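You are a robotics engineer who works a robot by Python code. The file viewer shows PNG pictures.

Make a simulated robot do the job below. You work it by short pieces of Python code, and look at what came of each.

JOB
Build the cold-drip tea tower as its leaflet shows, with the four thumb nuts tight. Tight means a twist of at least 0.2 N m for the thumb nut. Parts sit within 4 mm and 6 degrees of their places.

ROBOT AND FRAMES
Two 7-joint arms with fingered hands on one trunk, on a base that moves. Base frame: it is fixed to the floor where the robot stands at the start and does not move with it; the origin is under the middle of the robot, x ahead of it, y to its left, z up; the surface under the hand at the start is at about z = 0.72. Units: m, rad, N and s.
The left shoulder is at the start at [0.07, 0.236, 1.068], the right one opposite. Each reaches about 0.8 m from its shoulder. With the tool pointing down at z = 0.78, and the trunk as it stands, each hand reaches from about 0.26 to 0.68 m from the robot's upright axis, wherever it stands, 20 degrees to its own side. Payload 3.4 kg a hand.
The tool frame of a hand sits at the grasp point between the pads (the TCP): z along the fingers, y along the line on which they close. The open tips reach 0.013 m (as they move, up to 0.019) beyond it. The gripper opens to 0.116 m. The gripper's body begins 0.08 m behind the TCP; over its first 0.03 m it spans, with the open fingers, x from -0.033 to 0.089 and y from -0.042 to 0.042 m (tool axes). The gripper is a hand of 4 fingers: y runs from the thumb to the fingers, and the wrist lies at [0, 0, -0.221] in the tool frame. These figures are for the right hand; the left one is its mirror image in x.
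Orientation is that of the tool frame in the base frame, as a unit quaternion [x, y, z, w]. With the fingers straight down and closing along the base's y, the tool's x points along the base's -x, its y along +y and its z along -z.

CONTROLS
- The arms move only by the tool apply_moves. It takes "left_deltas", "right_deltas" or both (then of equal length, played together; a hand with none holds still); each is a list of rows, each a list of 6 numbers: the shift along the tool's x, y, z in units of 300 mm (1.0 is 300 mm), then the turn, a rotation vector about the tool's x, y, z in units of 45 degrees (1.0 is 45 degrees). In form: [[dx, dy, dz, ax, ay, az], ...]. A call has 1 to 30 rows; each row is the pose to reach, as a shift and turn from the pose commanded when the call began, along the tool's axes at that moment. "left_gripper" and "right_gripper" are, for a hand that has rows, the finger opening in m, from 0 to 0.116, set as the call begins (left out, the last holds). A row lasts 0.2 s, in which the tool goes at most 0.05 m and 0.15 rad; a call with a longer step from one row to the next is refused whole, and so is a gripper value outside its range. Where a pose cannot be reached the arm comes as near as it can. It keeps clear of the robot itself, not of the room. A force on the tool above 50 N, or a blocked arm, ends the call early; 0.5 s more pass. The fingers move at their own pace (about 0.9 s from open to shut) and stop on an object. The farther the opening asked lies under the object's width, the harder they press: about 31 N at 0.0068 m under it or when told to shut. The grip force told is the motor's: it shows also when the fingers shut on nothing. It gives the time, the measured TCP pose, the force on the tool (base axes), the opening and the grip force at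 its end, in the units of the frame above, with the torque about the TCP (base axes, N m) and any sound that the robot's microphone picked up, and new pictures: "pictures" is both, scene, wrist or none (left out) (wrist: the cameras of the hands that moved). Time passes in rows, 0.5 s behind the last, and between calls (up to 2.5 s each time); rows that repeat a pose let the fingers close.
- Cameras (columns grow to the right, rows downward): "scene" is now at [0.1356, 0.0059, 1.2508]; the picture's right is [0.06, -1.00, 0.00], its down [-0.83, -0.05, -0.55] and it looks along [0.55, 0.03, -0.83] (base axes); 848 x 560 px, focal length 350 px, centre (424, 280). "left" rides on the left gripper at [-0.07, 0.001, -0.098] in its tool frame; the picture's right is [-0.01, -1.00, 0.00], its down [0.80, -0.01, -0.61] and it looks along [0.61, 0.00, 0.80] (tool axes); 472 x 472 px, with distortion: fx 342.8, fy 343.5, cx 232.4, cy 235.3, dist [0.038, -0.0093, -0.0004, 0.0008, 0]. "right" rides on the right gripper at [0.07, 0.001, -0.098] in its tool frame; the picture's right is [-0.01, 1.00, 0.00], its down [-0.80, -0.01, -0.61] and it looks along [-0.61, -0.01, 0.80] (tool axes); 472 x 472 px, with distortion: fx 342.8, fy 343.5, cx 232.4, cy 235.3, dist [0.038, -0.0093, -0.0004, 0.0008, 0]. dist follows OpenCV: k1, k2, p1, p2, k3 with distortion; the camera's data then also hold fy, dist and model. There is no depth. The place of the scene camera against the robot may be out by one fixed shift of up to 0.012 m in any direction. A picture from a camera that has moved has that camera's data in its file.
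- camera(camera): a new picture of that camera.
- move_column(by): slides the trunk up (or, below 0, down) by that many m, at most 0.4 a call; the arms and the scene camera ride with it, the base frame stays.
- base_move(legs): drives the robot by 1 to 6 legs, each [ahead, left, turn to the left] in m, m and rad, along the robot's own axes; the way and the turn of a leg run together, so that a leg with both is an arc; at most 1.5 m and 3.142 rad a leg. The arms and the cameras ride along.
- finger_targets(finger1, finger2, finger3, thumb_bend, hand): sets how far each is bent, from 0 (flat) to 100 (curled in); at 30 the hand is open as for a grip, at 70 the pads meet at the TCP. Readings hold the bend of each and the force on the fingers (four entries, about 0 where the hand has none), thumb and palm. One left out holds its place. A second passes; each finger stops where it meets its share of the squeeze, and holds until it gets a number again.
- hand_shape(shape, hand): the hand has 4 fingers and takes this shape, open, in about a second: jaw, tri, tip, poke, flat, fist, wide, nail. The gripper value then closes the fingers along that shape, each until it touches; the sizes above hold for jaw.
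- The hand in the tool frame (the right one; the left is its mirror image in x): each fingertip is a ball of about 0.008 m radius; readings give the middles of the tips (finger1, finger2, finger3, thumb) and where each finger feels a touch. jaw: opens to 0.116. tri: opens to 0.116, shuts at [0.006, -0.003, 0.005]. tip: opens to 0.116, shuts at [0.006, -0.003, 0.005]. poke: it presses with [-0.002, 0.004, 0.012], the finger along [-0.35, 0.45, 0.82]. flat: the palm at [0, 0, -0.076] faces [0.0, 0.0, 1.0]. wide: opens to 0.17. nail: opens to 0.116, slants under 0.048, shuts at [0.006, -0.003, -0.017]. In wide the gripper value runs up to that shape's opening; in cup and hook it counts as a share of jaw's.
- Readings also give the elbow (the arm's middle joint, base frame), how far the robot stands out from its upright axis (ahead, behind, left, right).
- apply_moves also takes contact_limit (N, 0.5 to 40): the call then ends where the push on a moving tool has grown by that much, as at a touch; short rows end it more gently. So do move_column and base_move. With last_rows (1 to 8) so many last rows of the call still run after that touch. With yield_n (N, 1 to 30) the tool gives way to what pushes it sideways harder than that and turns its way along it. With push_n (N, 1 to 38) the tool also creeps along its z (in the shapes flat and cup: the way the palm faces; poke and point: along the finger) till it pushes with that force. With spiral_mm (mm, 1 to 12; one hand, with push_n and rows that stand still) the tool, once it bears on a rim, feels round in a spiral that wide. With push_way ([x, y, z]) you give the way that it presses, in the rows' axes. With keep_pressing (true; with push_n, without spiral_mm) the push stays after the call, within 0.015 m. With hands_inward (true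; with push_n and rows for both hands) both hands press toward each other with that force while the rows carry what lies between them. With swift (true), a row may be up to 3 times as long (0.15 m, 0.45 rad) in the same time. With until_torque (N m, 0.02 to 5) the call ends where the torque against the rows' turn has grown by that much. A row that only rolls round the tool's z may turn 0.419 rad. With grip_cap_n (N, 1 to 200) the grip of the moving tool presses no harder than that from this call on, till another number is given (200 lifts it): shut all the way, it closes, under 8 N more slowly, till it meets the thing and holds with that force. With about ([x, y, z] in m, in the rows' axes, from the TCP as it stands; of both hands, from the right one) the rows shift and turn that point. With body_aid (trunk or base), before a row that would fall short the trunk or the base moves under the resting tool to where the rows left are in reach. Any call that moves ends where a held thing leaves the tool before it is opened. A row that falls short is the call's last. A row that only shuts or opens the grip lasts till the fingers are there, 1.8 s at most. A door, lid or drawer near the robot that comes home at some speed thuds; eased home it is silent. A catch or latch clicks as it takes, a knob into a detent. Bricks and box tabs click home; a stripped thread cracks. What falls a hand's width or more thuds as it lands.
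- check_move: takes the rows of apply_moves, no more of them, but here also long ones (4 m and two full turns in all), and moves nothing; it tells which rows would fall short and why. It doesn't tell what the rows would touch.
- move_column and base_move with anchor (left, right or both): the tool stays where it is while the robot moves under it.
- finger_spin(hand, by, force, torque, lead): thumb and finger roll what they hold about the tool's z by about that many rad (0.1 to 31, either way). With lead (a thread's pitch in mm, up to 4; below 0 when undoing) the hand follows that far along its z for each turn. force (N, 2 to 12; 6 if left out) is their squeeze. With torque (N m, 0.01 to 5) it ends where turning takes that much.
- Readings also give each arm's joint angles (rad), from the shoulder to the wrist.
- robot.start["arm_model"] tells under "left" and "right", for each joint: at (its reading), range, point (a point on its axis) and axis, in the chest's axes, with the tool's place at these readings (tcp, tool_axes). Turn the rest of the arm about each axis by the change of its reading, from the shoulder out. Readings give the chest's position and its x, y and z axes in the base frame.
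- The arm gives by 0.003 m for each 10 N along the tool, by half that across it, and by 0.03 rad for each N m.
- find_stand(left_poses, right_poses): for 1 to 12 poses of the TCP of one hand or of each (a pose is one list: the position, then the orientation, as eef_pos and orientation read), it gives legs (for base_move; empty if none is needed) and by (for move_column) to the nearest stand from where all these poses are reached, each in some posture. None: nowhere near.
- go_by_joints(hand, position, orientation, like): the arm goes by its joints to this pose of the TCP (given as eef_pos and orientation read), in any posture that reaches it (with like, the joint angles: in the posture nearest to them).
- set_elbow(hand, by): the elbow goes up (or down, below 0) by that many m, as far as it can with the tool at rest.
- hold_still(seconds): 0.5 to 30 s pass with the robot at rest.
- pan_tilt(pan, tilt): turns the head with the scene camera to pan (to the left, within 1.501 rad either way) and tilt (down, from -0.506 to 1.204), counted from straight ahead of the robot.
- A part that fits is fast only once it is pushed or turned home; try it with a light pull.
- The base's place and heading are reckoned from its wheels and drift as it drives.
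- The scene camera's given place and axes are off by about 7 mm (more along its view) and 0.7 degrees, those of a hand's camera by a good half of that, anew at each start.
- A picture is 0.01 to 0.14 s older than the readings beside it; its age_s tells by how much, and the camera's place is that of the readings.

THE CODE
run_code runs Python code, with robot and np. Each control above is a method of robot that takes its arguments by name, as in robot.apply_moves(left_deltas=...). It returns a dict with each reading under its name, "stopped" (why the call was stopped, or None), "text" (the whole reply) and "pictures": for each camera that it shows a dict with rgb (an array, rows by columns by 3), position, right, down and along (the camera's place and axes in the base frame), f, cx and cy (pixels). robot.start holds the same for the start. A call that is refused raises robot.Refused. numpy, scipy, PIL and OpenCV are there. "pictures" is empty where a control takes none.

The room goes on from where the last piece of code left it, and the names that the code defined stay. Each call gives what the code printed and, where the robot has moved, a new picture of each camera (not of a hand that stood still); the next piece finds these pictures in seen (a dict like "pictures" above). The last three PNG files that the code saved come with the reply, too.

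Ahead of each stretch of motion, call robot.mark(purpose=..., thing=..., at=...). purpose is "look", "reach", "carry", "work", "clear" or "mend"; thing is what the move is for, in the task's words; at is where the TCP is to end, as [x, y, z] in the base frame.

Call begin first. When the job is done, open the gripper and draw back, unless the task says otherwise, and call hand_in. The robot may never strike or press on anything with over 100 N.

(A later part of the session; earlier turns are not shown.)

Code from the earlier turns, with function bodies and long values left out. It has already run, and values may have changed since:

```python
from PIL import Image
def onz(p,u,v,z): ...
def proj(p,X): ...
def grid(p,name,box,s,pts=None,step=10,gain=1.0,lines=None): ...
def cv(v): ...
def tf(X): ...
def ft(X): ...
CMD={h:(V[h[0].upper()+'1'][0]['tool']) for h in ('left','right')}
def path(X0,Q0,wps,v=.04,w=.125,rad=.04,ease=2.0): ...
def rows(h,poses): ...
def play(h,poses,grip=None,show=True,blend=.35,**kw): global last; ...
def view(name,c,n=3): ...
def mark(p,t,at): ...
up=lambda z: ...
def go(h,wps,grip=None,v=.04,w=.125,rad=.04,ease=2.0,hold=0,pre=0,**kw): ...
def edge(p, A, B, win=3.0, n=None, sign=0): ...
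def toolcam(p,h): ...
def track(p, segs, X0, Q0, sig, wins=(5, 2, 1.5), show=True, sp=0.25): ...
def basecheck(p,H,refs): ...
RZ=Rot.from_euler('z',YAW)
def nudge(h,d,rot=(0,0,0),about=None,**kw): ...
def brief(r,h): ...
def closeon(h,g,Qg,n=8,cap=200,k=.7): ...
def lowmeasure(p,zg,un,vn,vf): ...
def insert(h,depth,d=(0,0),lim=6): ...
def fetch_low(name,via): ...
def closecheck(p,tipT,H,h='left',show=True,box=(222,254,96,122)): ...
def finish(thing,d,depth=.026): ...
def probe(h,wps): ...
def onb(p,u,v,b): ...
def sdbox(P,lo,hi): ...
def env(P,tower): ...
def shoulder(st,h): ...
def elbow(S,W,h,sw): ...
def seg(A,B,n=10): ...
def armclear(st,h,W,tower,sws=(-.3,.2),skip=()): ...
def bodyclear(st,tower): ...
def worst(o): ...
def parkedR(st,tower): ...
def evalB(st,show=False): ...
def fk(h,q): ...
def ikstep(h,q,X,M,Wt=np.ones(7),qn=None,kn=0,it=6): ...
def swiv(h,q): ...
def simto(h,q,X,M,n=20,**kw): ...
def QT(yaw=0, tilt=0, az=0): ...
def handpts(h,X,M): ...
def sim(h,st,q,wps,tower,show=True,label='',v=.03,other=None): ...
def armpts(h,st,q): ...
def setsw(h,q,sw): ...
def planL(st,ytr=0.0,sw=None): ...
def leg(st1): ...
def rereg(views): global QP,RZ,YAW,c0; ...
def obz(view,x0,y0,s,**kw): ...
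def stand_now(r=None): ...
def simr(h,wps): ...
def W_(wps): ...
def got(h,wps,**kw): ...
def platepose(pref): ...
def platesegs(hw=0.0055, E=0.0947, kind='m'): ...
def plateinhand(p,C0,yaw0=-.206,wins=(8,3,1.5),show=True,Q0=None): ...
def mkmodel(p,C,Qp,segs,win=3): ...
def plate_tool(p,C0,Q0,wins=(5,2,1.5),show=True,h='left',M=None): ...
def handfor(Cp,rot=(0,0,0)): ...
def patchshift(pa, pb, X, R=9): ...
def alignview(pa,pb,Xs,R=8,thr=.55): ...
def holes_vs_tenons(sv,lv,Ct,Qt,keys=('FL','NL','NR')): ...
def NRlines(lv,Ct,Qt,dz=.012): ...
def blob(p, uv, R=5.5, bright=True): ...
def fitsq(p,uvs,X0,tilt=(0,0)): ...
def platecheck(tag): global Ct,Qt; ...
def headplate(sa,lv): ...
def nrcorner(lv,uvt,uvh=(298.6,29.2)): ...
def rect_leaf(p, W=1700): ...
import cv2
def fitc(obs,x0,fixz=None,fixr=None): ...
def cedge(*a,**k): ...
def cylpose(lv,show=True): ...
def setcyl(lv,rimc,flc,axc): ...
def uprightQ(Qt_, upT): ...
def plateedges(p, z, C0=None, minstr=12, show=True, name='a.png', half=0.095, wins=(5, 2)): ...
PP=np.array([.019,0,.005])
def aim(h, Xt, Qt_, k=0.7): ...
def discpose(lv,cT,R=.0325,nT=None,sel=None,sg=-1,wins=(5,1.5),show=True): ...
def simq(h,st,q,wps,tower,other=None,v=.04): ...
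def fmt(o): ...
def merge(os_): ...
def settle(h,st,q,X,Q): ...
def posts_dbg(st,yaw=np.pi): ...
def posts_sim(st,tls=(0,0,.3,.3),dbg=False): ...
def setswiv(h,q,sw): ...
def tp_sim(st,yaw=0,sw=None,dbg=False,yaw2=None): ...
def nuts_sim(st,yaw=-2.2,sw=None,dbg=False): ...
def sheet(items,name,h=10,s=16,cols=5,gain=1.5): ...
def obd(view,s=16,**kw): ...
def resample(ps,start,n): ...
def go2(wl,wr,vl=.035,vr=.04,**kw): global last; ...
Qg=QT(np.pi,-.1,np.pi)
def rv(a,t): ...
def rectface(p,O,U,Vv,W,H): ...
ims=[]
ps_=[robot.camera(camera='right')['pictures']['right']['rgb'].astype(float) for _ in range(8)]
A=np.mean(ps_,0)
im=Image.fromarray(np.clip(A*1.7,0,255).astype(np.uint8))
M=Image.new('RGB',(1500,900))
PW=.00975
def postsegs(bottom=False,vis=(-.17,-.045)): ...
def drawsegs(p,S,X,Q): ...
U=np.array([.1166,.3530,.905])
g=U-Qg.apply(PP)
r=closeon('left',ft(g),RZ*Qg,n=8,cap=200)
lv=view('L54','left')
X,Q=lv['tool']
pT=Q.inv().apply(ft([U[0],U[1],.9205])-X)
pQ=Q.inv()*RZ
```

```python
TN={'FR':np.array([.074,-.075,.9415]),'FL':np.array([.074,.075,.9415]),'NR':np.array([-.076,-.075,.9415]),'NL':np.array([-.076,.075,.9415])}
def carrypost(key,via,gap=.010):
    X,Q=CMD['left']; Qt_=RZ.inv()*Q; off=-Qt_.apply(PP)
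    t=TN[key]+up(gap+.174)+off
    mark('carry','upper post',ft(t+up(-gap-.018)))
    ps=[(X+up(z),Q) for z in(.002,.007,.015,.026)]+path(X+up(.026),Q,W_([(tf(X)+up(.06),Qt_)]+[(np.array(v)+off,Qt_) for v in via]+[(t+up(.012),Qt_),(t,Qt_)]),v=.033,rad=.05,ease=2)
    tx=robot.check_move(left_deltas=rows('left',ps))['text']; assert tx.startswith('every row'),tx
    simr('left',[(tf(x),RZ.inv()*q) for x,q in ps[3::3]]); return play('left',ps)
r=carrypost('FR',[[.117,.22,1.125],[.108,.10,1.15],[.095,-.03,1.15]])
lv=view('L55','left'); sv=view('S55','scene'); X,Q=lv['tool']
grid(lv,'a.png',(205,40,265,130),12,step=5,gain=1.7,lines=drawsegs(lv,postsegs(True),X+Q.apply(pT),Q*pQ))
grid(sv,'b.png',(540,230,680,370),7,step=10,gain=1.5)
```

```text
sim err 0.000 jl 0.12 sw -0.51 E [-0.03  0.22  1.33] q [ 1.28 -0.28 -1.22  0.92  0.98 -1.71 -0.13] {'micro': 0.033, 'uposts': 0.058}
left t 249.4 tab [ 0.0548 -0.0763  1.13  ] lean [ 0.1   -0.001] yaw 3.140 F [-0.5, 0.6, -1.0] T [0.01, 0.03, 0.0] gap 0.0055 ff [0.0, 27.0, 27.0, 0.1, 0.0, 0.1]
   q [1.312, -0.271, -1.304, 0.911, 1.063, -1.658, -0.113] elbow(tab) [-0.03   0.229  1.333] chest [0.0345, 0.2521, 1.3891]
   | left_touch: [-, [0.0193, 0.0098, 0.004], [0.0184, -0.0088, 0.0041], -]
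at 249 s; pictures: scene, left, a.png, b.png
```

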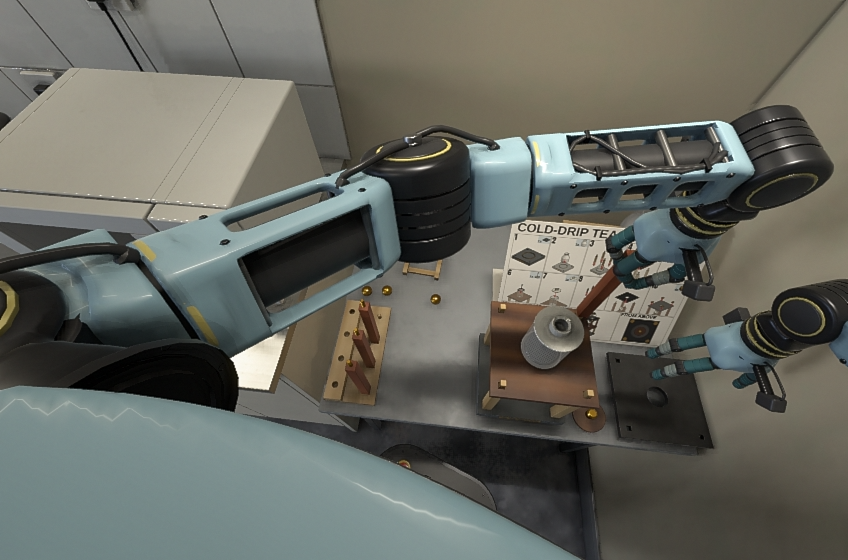

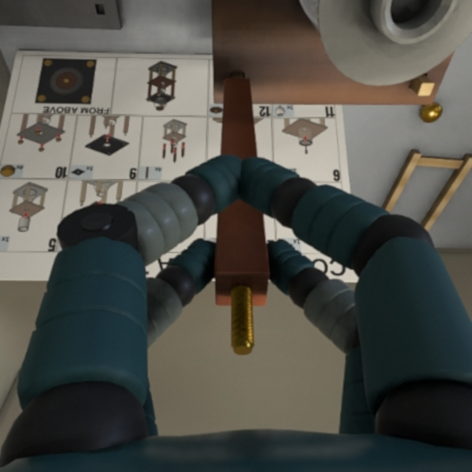

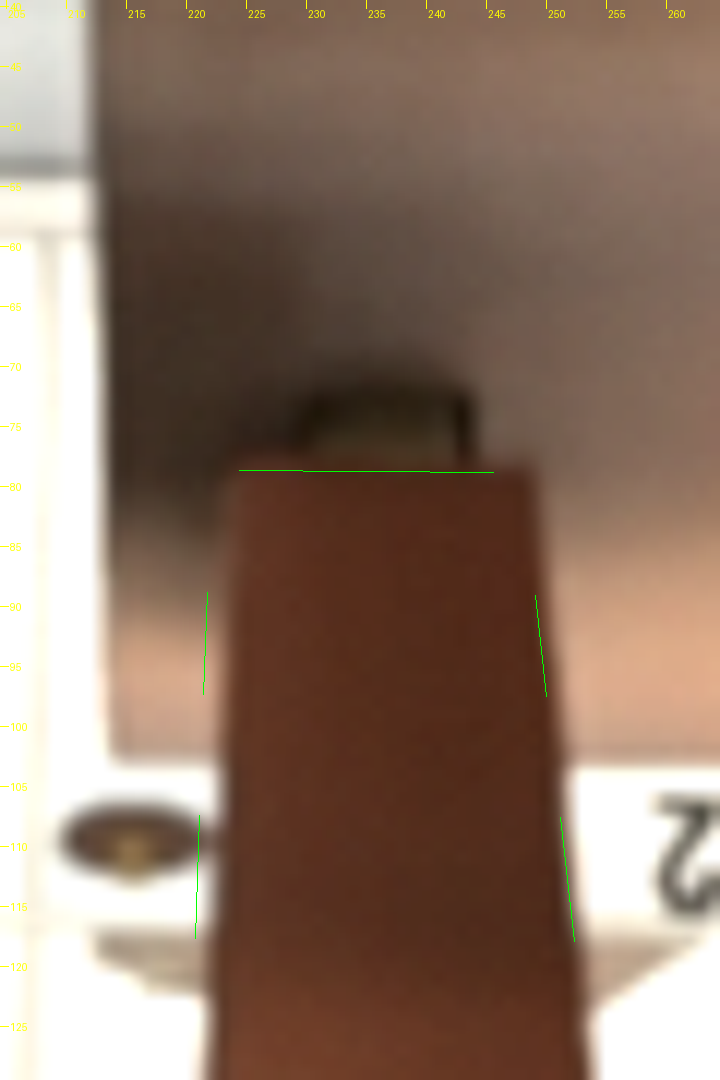

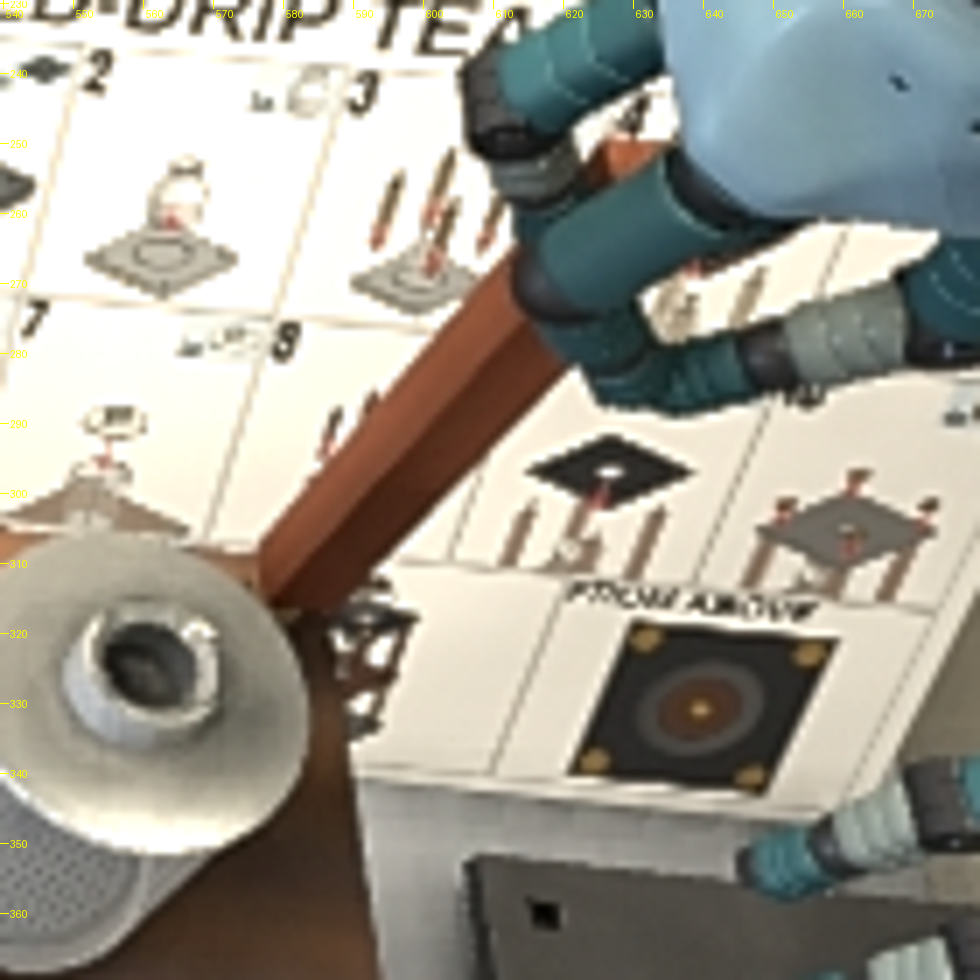

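```python
def postfit(lv,show=True):
    X,Q=lv['tool']; X0=X+Q.apply(pT); Q0=Q*pQ; w=.0094
    S=[([-PW,-.007,0],[-PW,.007,0]),([PW,-.0085,0],[PW,-.006,0]),([PW,.006,0],[PW,.0085,0]),([-PW,-.007,-.19],[-PW,.007,-.19])]
    S+=[([-.006,s*PW,0],[.008,s*PW,0]) for s in(-1,1)]
    for z0 in(-.185,-.165,-.145,-.125): S+=[([-w,s*w,z0],[-w,s*w,z0+.015]) for s in(-1,1)]
    Xn,Qn,e=track(lv,S,X0,Q0,[.002,.002,.0002,.02,.02,.001],wins=(3,1.5),show=show)
    bot=Xn+Qn.apply([0,0,-.19]); print('post top',tf(Xn).round(4),'bottom',tf(bot).round(4),'lean',RZ.inv().apply(Qn.apply([0,0,1]))[:2].round(4))
    return Xn,Qn,bot
def holefit(lv,key,C=None):
    # the plate's square hole round the tenon's foot, from its near edge and its two side edges
    C=np.array([*TN[key][:2],.9235]) if C is None else C
    for w in(3,1.5):
        P=lambda a,b:proj(lv,ft(C+[a,b,0]))[0]
        en=tf(onz(lv,*edge(lv,P(-.0055,-.003),P(-.0055,.003),w,sign=0)[0],.9235))
        el=tf(onz(lv,*edge(lv,P(-.0048,.0055),P(-.002,.0055),w)[0],.9235)); er=tf(onz(lv,*edge(lv,P(-.0048,-.0055),P(-.002,-.0055),w)[0],.9235))
        C=np.array([en[0]+.0055,(el[1]+er[1])/2,.9235])
    print('hole',C.round(4),'width %.4f'%(el[1]-er[1])); return C
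Xn,Qn,bot=postfit(lv); Hh=holefit(lv,'FR'); xp=plateedges(lv,.9235,[-.001,0,0],show=False,minstr=8)
print(tf(onz(lv,236.7,71.5,.9235)), 'far edge',tf(onz(lv,217,103,.9235)),'right edge',tf(onz(lv,213.4,97,.9235)),tf(onz(lv,212.3,50,.9235)))
grid(lv,'a.png',(220,60,255,90),28,step=2,gain=3.5)
grid(lv,'b.png',(400,65,445,110),18,step=5,gain=1.7)
```

```text
track dx [ 0.0014 -0.0004  0.0002  0.0086  0.0173  0.    ] 
 res [-0.1  0.1  0.1 -0.   0.2 -0.2 -0.7  0.1  0.2 -0.   0.  -0.   0.4 -0.2] 
 str [  9.  29.  23.   5.  60.  46.   7.  35.  44.  57.  67. 101.  79.  81.]
post top [ 0.0747 -0.0762  1.1422] bottom [ 0.0711 -0.0759  0.9522] lean [ 0.0188 -0.0015]
hole [ 0.0723 -0.0754  0.9235] width 0.0124
plate [-0.0015 -0.     -0.0024  0.0001] good per side [12, 3, 0, 4] of 19
[ 0.0674 -0.0754  0.9235] far edge [ 0.0934 -0.0921  0.9235] right edge [ 0.0882 -0.0951  0.9235] [ 0.0518 -0.0951  0.9235]
at 249 s; pictures: a.png, b.png
```

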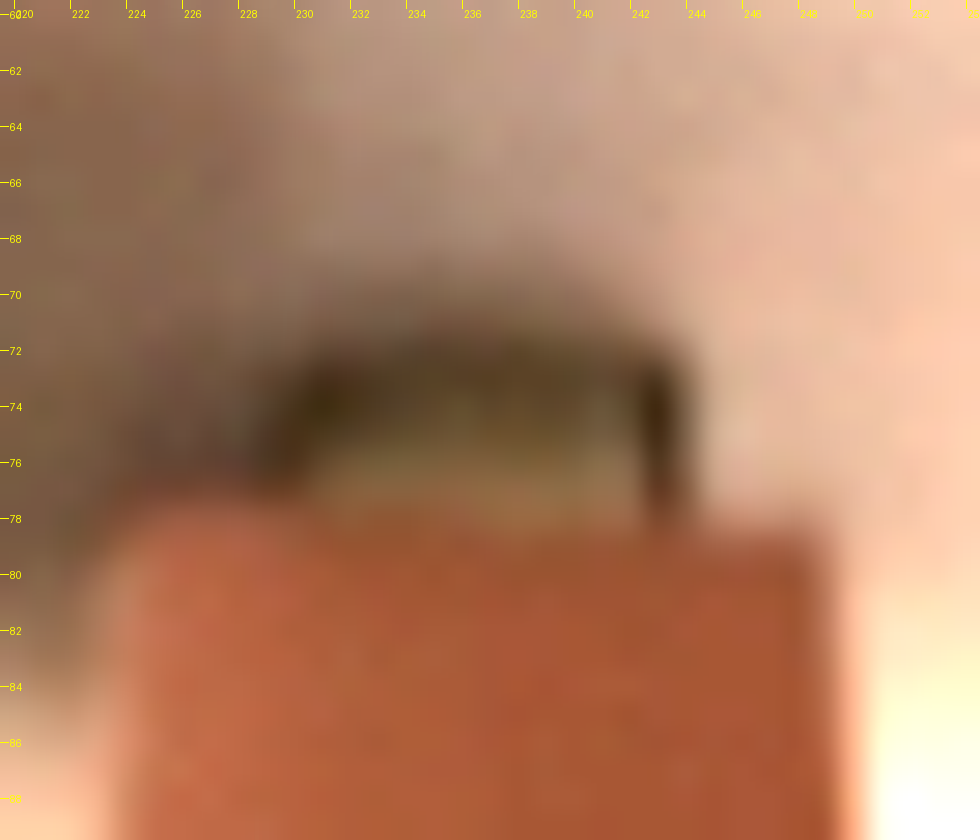

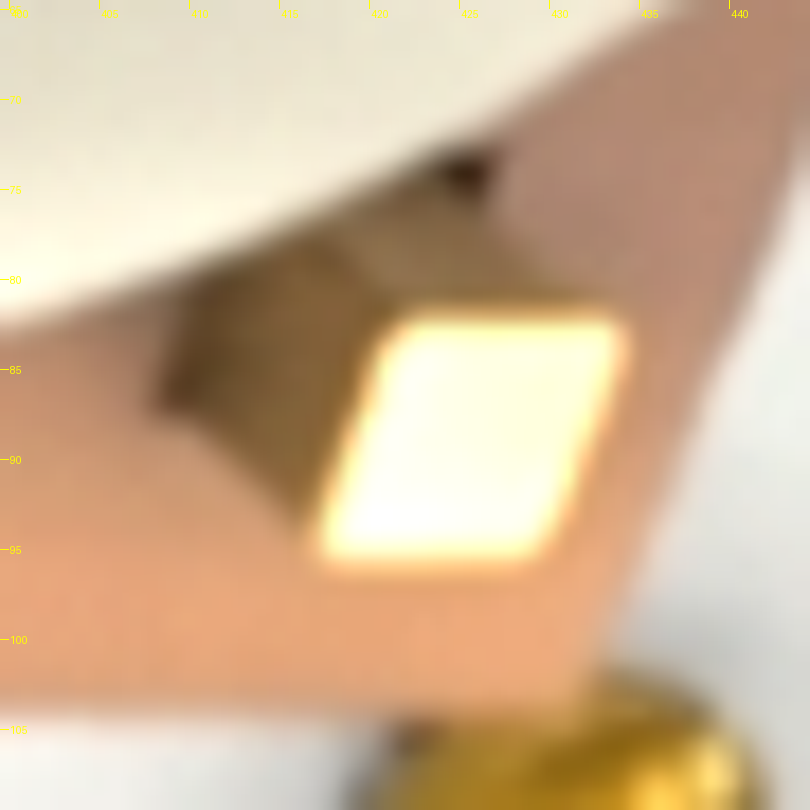

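```python
l51=cv('L51')
def box(C,L,w=PW):
    T=[np.array([x*w,y*w,0]) for x,y in((-1,-1),(1,-1),(1,1),(-1,1))]
    return [(T[i],T[(i+1)%4]) for i in range(4)]+[(T[i]+up(-L),T[(i+1)%4]+up(-L)) for i in range(4)]+[(t,t+up(-L)) for t in T]
grid(l51,'a.png',(85,10,185,150),7,step=10,gain=1.9,lines=drawsegs(l51,box(0,.19),ft([.0552,.3531,.9205]),RZ))
grid(sv,'b.png',(565,245,645,325),12,step=5,gain=1.5,lines=drawsegs(sv,box(0,.19),Xn,Qn))
s51=cv('S51')
grid(s51,'c.png',(335,325,385,400),13,step=5,gain=1.5,lines=drawsegs(s51,box(0,.19),ft([-.0688,.3532,.9205]),RZ))
```

```text
at 249 s; pictures: a.png, b.png, c.png
```

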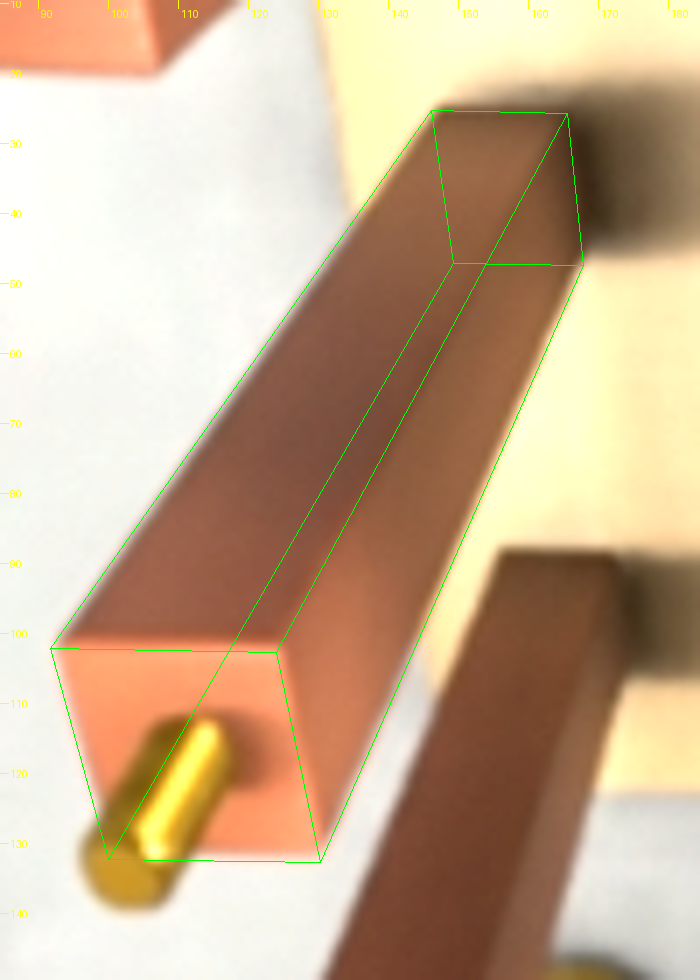

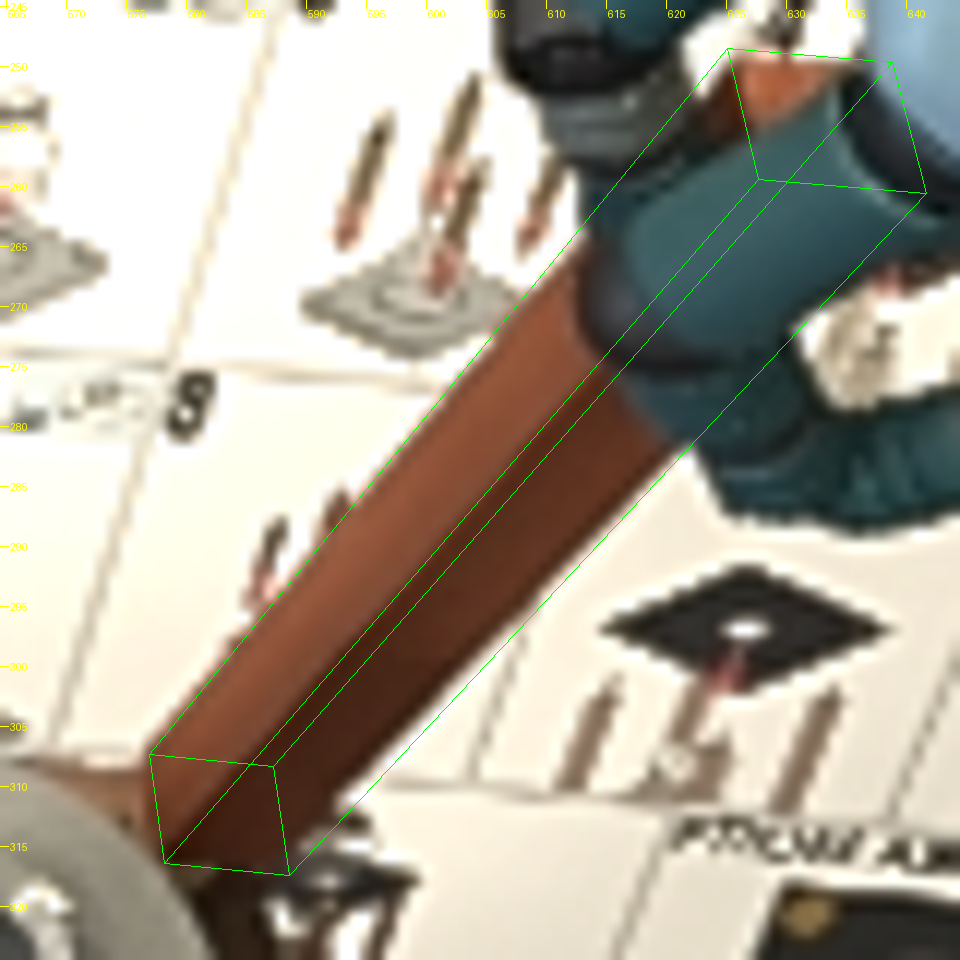

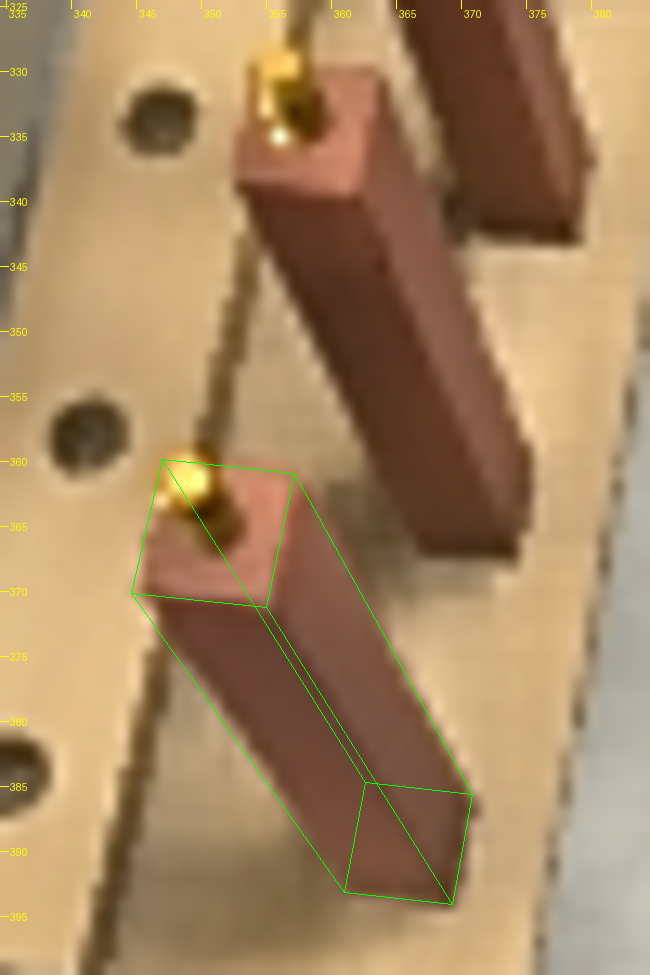

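```python
def setpost(lv,Xn,Qn):
    global pT,pQ
    X,Q=lv['tool']; pT=Q.inv().apply(Xn-X); pQ=Q.inv()*Qn
def tenoncentre(lv,key):
    H=holefit(lv,key); return H+[.0005,0,0]
def correctpost(lv,Xn,Qn,Hc,zb,rotgain=1.0,gain=(1,.8)):
    setpost(lv,Xn,Qn); bT=pT+pQ.apply([0,0,-.19]); bot=tf(Xn+Qn.apply([0,0,-.19]))
    ln=RZ.inv().apply(Qn.apply([0,0,1])); rot=np.array([ln[1],-ln[0],0])*rotgain
    d=np.array([(Hc[0]-bot[0])*gain[0],(Hc[1]-bot[1])*gain[1],zb-bot[2]]); print('nudge',d.round(4),rot.round(4))
    return nudge('left',d,rot=rot,about=bT,v=.003,w=.006,contact_limit=3)
r=correctpost(lv,Xn,Qn,np.array([.0734,-.0754]),.9455,rotgain=.8)
lv=view('L56','left'); Xn,Qn,bot=postfit(lv,False); Hh=holefit(lv,'FR'); xp=plateedges(lv,.9235,[-.001,0,0],show=False,minstr=8)
grid(lv,'a.png',(205,55,265,115),15,step=5,gain=3)
```

```text
nudge [ 0.0023  0.0004 -0.0067] [-0.0012 -0.015   0.    ]
left t 250.5 tab [ 0.0541 -0.0744  1.1236] lean [0.114 0.002] yaw 3.141 F [0.1, 0.4, -1.4] T [0.0, 0.02, -0.01] gap 0.0055 ff [0.1, 27.1, 27.0, 0.1, 0.1, 0.0]
   q [1.302, -0.264, -1.316, 0.927, 1.051, -1.653, -0.105] elbow(tab) [-0.031  0.225  1.327] chest [0.0344, 0.252, 1.3891]
   | left_touch: [-, [0.0195, 0.0103, 0.0043], [0.0182, -0.0096, 0.0036], -]
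post top [ 0.0749 -0.0751  1.1363] bottom [ 0.0752 -0.0741  0.9463] lean [-0.0018 -0.0052]
hole [ 0.0735 -0.0749  0.9235] width 0.0109
plate [-0.0007 -0.0005 -0.0024 -0.0002] good per side [11, 3, 0, 3] of 19
at 250 s; pictures: scene, left, a.png
```

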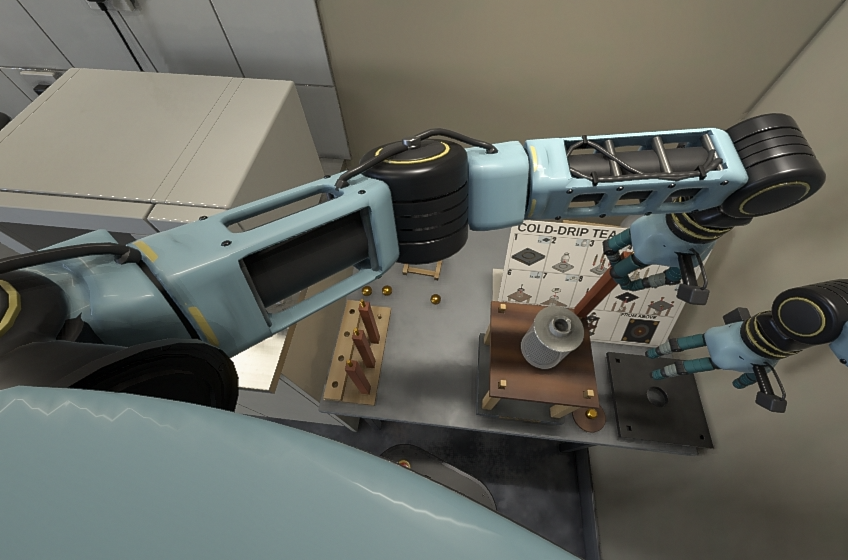

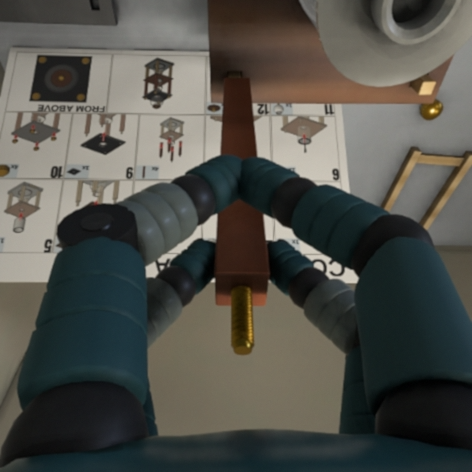

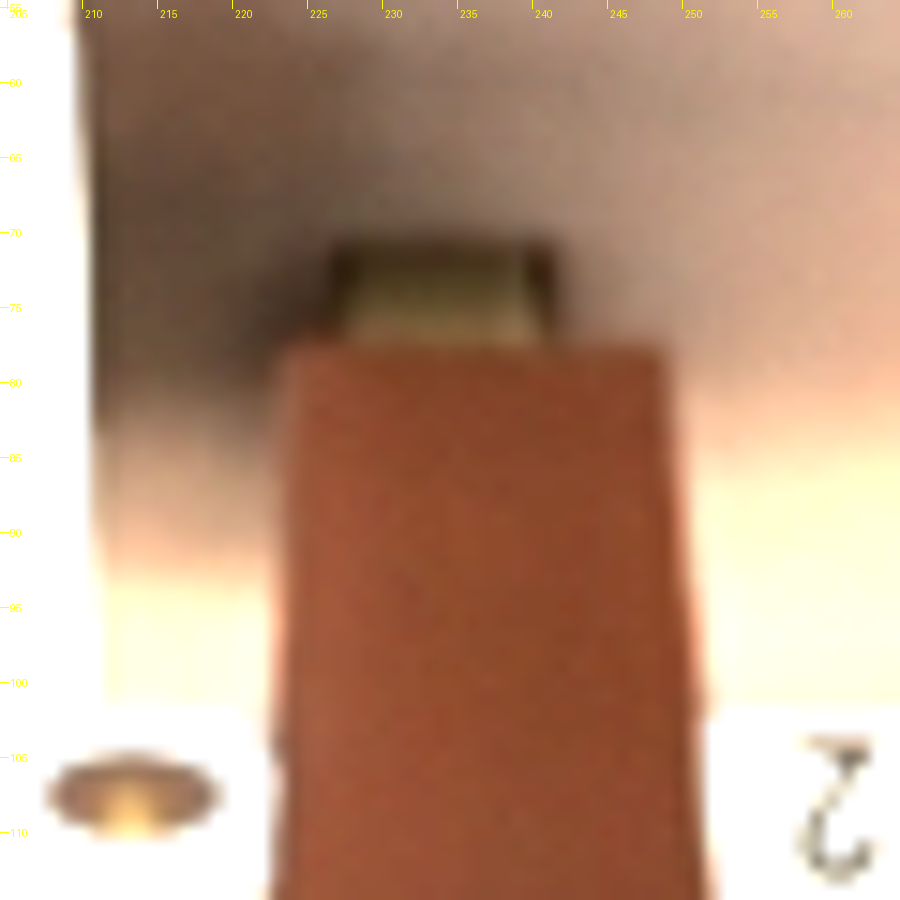

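```python
r=nudge('left',[-.0007,-.0012,-.0025],v=.003,contact_limit=3)
lv=view('L56','left'); Xn,Qn,bot=postfit(lv,False); Hh=holefit(lv,'FR'); xp=plateedges(lv,.9235,[-.001,0,0],show=False,minstr=8)
grid(lv,'a.png',(205,55,265,115),15,step=5,gain=3)
```

```text
left t 251.1 tab [ 0.0534 -0.0751  1.1211] lean [0.114 0.004] yaw 3.139 F [0.7, 0.4, -0.7] T [-0.01, 0.0, -0.02] gap 0.0055 ff [0.1, 27.1, 27.1, 0.1, 0.0, 0.0]
   q [1.299, -0.271, -1.319, 0.915, 1.047, -1.646, -0.106] elbow(tab) [-0.029  0.228  1.327] chest [0.0343, 0.2519, 1.3891]
   | left_touch: [-, [0.0189, 0.01, 0.0037], [0.0191, -0.0105, 0.0039], -]
post top [ 0.074  -0.0756  1.1344] bottom [ 0.0727 -0.0757  0.9444] lean [0.007  0.0004]
hole [ 0.0719 -0.0751  0.9235] width 0.0120
plate [-0.0016  0.0002 -0.0013  0.0001] good per side [11, 2, 0, 3] of 18
at 251 s; pictures: scene, left, a.png
```

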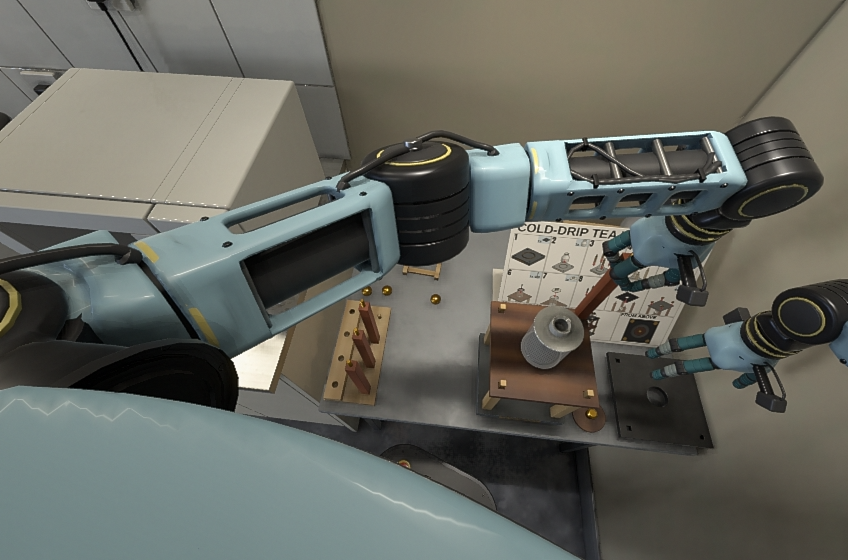

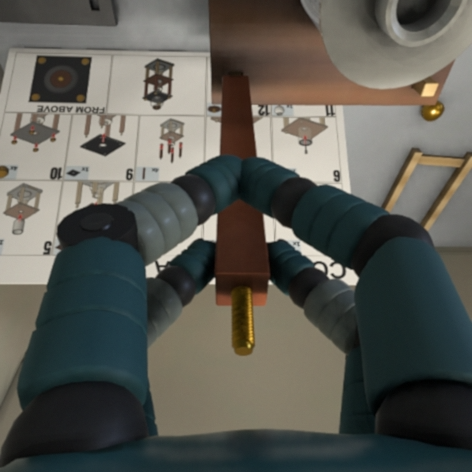

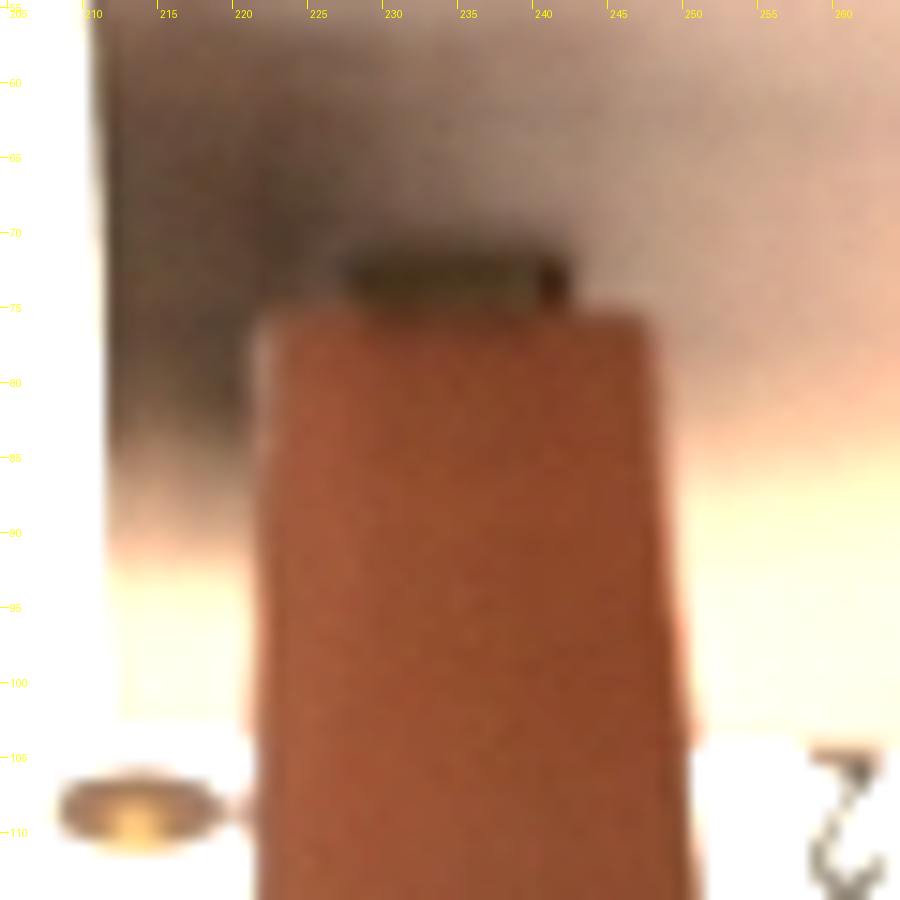

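```python
r=insert('left',.024,lim=6)
lv=view('L57','left'); Xn,Qn,bot=postfit(lv,False); xp=plateedges(lv,.9235,[-.001,0,0],show=False,minstr=8)
grid(lv,'a.png',(205,55,265,115),15,step=5,gain=3)
```

```text
left t 252.9 tab [ 0.0532 -0.075   1.1062] lean [0.118 0.002] yaw 3.139 F [0.3, -1.8, 2.4] T [0.0, -0.05, -0.01] gap 0.0056 ff [0.1, 29.4, 29.4, 0.0, 0.1, 0.1]
   q [1.271, -0.271, -1.333, 0.908, 1.028, -1.621, -0.108] elbow(tab) [-0.031  0.228  1.321] chest [0.0346, 0.2517, 1.389]
   | left_touch: [-, [0.0186, 0.0099, 0.0043], [0.019, -0.0104, 0.0042], -]
   | stopped in row 6 (left hand): the force on the tool changed by as much as was asked; the commanded pose now lies on the row's line, as far along as the tool got
post top [ 0.0746 -0.0752  1.1192] bottom [ 0.0727 -0.0754  0.9292] lean [0.0098 0.0011]
plate [-0.0013  0.0001 -0.      0.0002] good per side [12, 2, 0, 5] of 19
at 253 s; pictures: scene, left, a.png
```

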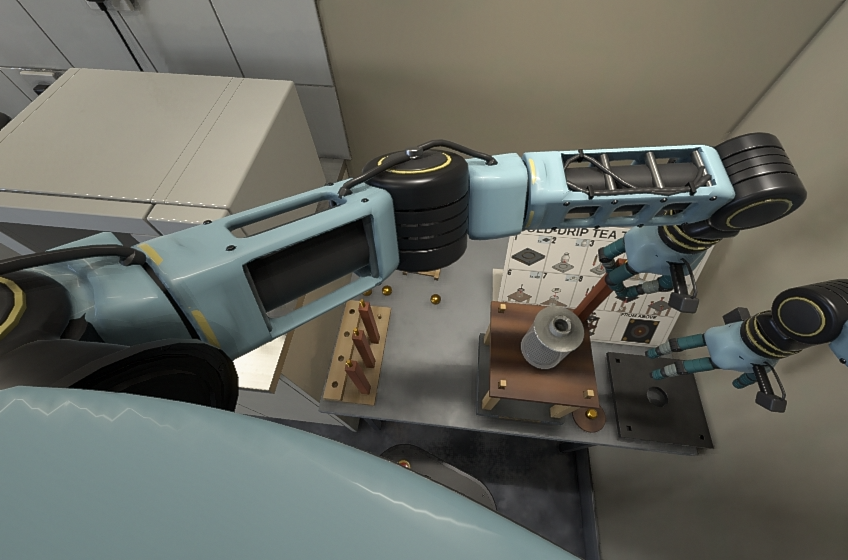

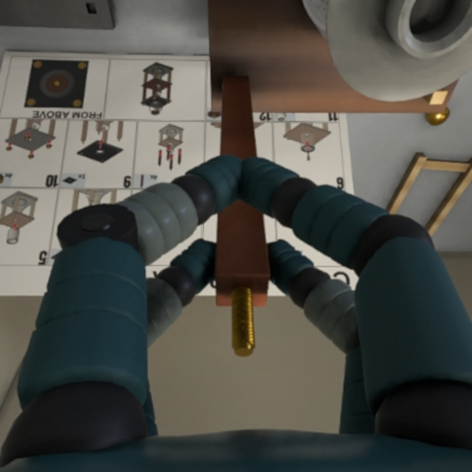

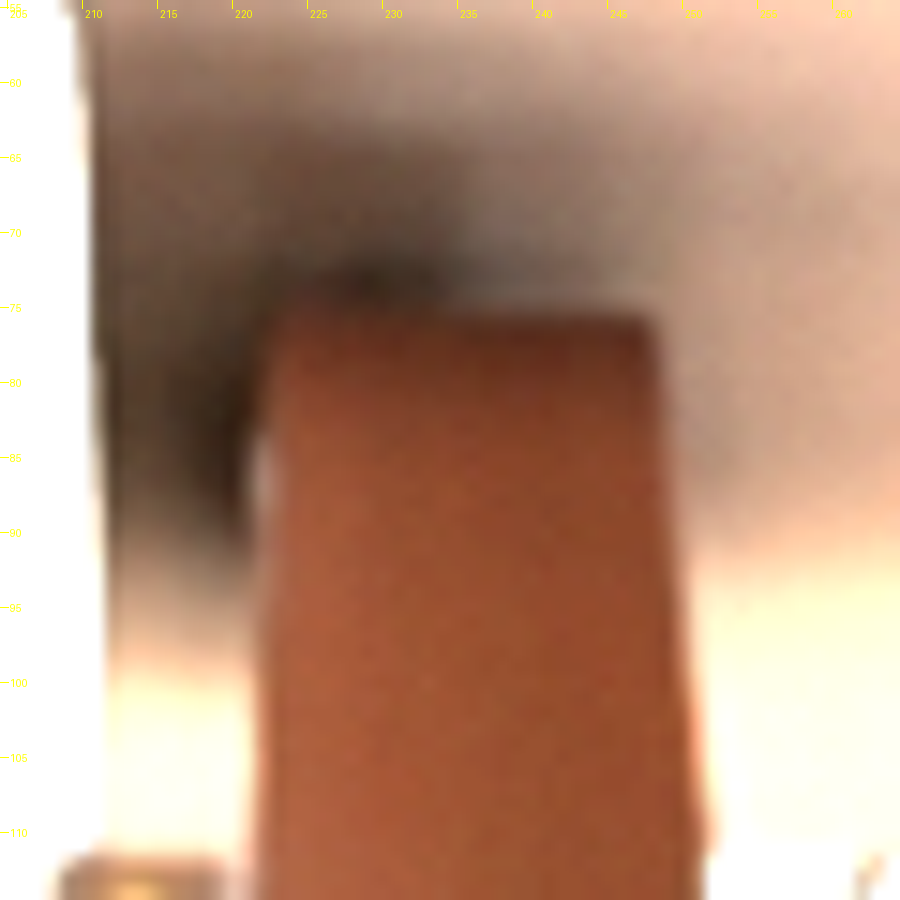

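```python
sv=view('S57','scene'); rw=view('R57','right')
grid(sv,'a.png',(565,290,605,330),24,step=5,gain=2.2,lines=drawsegs(sv,box(0,.19),Xn,Qn)[4:8]+[proj(sv,ft([.0737,-.075,.9235])+RZ.apply(np.array([[-1,-1,0],[1,-1,0],[1,1,0],[-1,1,0],[-1,-1,0]])*.0095))])
print(proj(rw,ft([.064,-.085,.9235])))
grid(rw,'b.png',(372,130,472,260),7,step=10,gain=1.6)
print(tf(onz(lv,235,75.3,.9235)),tf(onz(lv,218,111.7,.9235)))
```

```text
[[489.3664 290.448 ]]
[ 0.0651 -0.0758  0.9235] [ 0.0937 -0.0893  0.9235]
at 253 s; pictures: a.png, b.png
```

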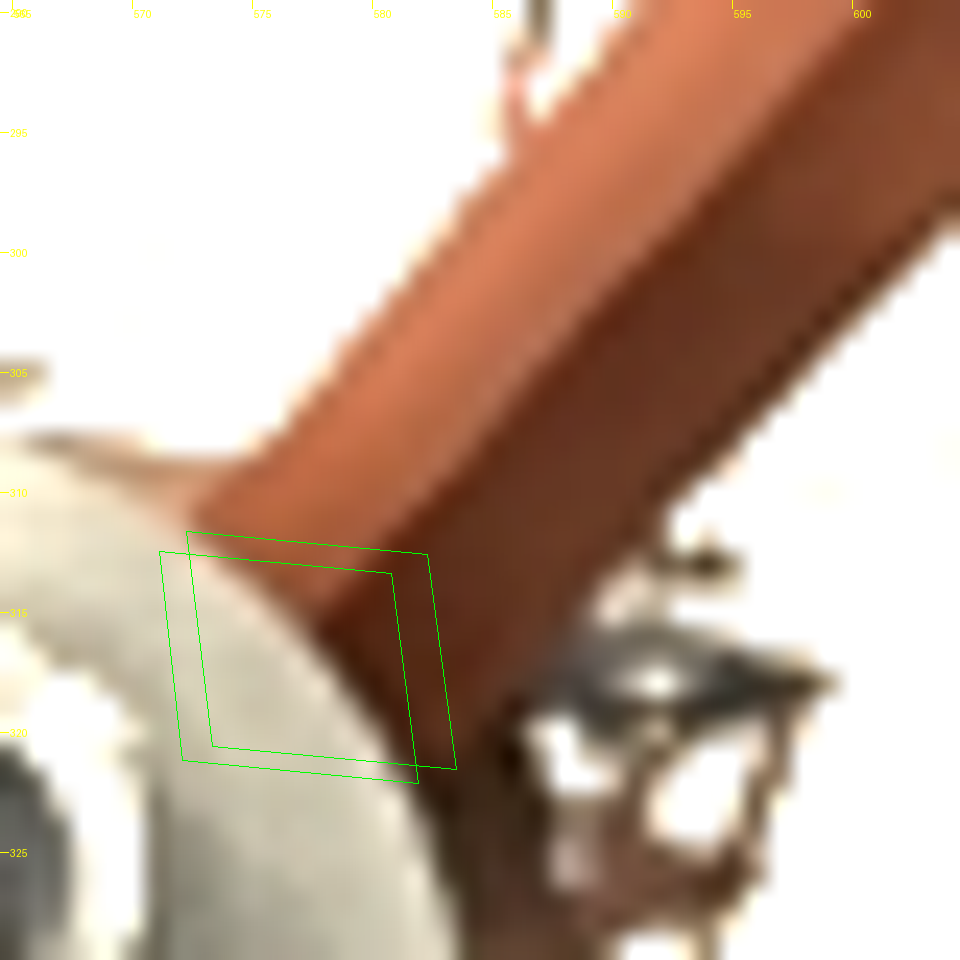

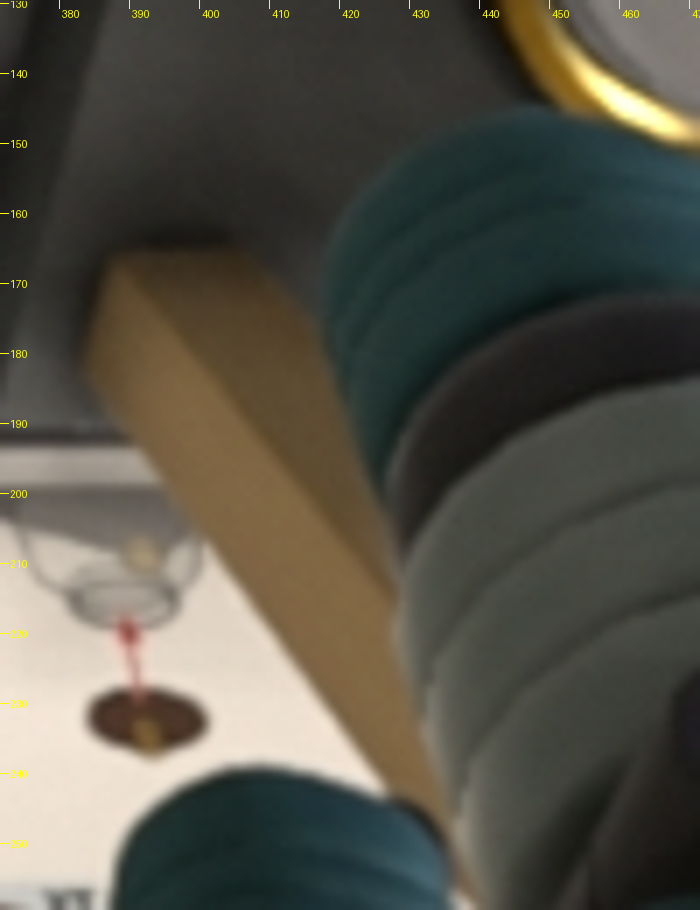

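```python
X,Q=CMD['left']; mark('work','upper post',X+up(-.004))
r=play('left',[(X+RZ.apply([0,-.0004,0])+up(-z),Q) for z in(.0015,.003,.0045,.006,.0075,.009)],blend=0,contact_limit=11)
lv=view('L58','left'); Xn,Qn,bot=postfit(lv,False); xp=plateedges(lv,.9235,[-.001,0,0],show=False,minstr=8)
grid(lv,'a.png',(205,55,265,115),15,step=5,gain=3)
```

```text
left t 254.5 tab [ 0.0549 -0.0748  1.1054] lean [0.12  0.002] yaw 3.141 F [-0.2, 0.1, 4.0] T [0.0, -0.07, 0.0] gap 0.0056 ff [0.0, 29.7, 30.1, 0.1, 0.0, 0.0]
   q [1.272, -0.279, -1.332, 0.888, 1.025, -1.616, -0.117] elbow(tab) [-0.034  0.226  1.321] chest [0.034, 0.2522, 1.389]
   | left_touch: [-, [0.019, 0.0104, 0.0047], [0.0184, -0.0103, 0.0048], -]
   | stopped in row 6 (left hand): the force on the tool changed by as much as was asked; the commanded pose now lies on the row's line, as far along as the tool got
post top [ 0.0755 -0.0749  1.1186] bottom [ 0.0715 -0.0744  0.9286] lean [ 0.0209 -0.0029]
plate [-0.0019  0.0013 -0.0009 -0.    ] good per side [12, 2, 0, 4] of 18
at 255 s; pictures: scene, a.png
```

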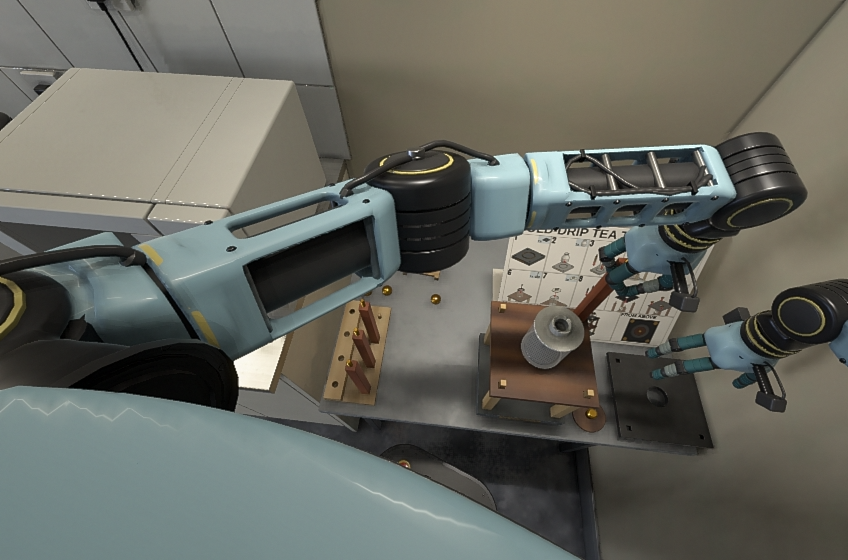

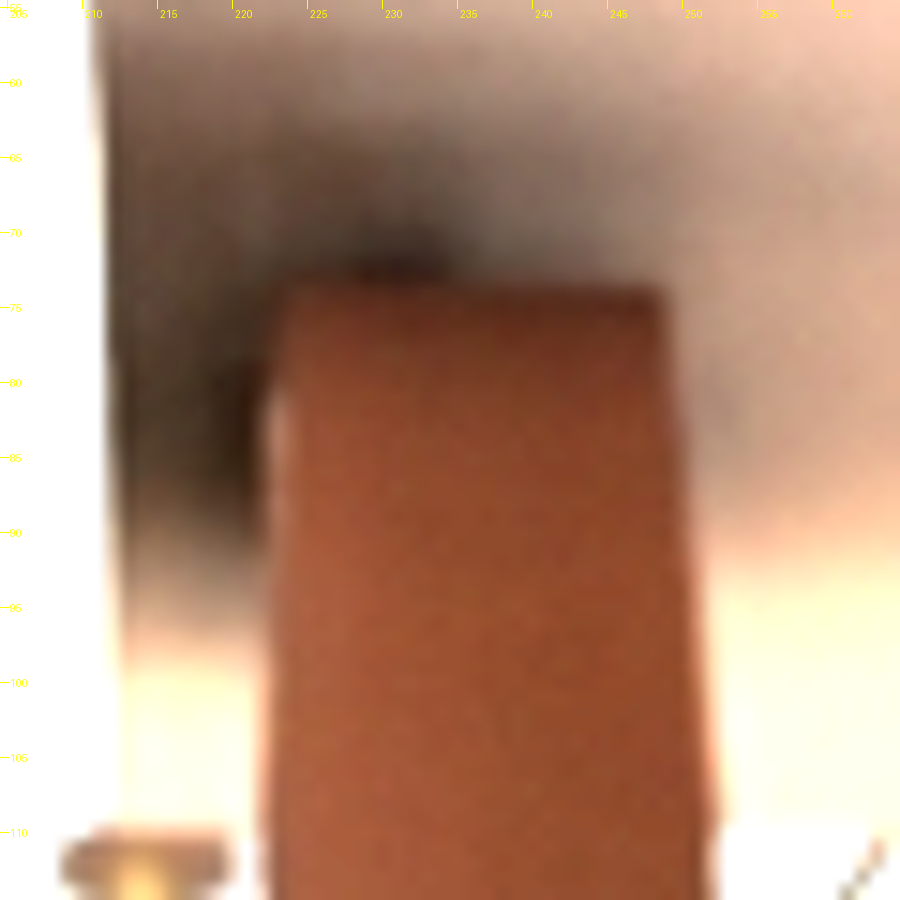

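```python
def release(grip=.036,thing='upper post'):
    X,Q=CMD['left']; mark('clear',thing,X+up(.06))
    return play('left',[(X+up(.001),Q)]*3,grip=grip,blend=0,show=False)
def topost(a,tl,via,name):
    global Qg
    Qg=QT(np.pi,tl,np.pi); g=np.array([a,.353,.905])-Qg.apply(PP); X,Q=CMD['left']; X=tf(X); Q=RZ.inv()*Q
    wps=[(X+up(.068),Q)]+[(np.array(v),Qg) for v in via]+[(g+up(.10),Qg),(g+up(.058),Qg)]
    simr('left',wps); mark('reach',name,ft(g)); return got('left',wps,v=.036,rad=.03,ease=2)
r=release()
lv=view('L59','left'); Xn,Qn,bot=postfit(lv,False)
TOWER={'h':.94,'c':1.047}
r=topost(.0555,0,[[.05,.03,1.178],[.04,.24,1.09]],'upper post 2')
lv=view('L60','left'); sv=view('S60','scene')
grid(lv,'a.png',(190,130,300,260),7,step=10,gain=1.6,lines=drawsegs(lv,box(0,.19)[:4],ft([.0555,.353,.9205]),RZ))
grid(sv,'b.png',(550,230,680,350),8,step=10,gain=1.5)
```

```text
post top [ 0.076  -0.0756  1.1184] bottom [ 0.0742 -0.0758  0.9284] lean [0.0093 0.0014]
sim err 0.000 jl 0.12 sw -0.01 E [-0.08  0.61  1.3 ] q [ 0.59  1.25 -1.21  2.12  1.01 -1.24 -0.32] {'micro': 0.048}
left t 261.0 tab [0.0327 0.3504 0.9671] lean [-0.006 -0.   ] yaw -3.137 F [-0.5, -0.4, 0.0] T [0.02, 0.02, -0.01] gap 0.037 ff [0.1, 0.1, 0.1, 0.0, 0.0, 0.0]
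   q [0.77, 1.248, -1.4, 2.115, 1.035, -1.206, -0.284] elbow(tab) [-0.067  0.612  1.313] chest [0.0334, 0.2565, 1.3889]
at 261 s; pictures: scene, left, a.png, b.png
```

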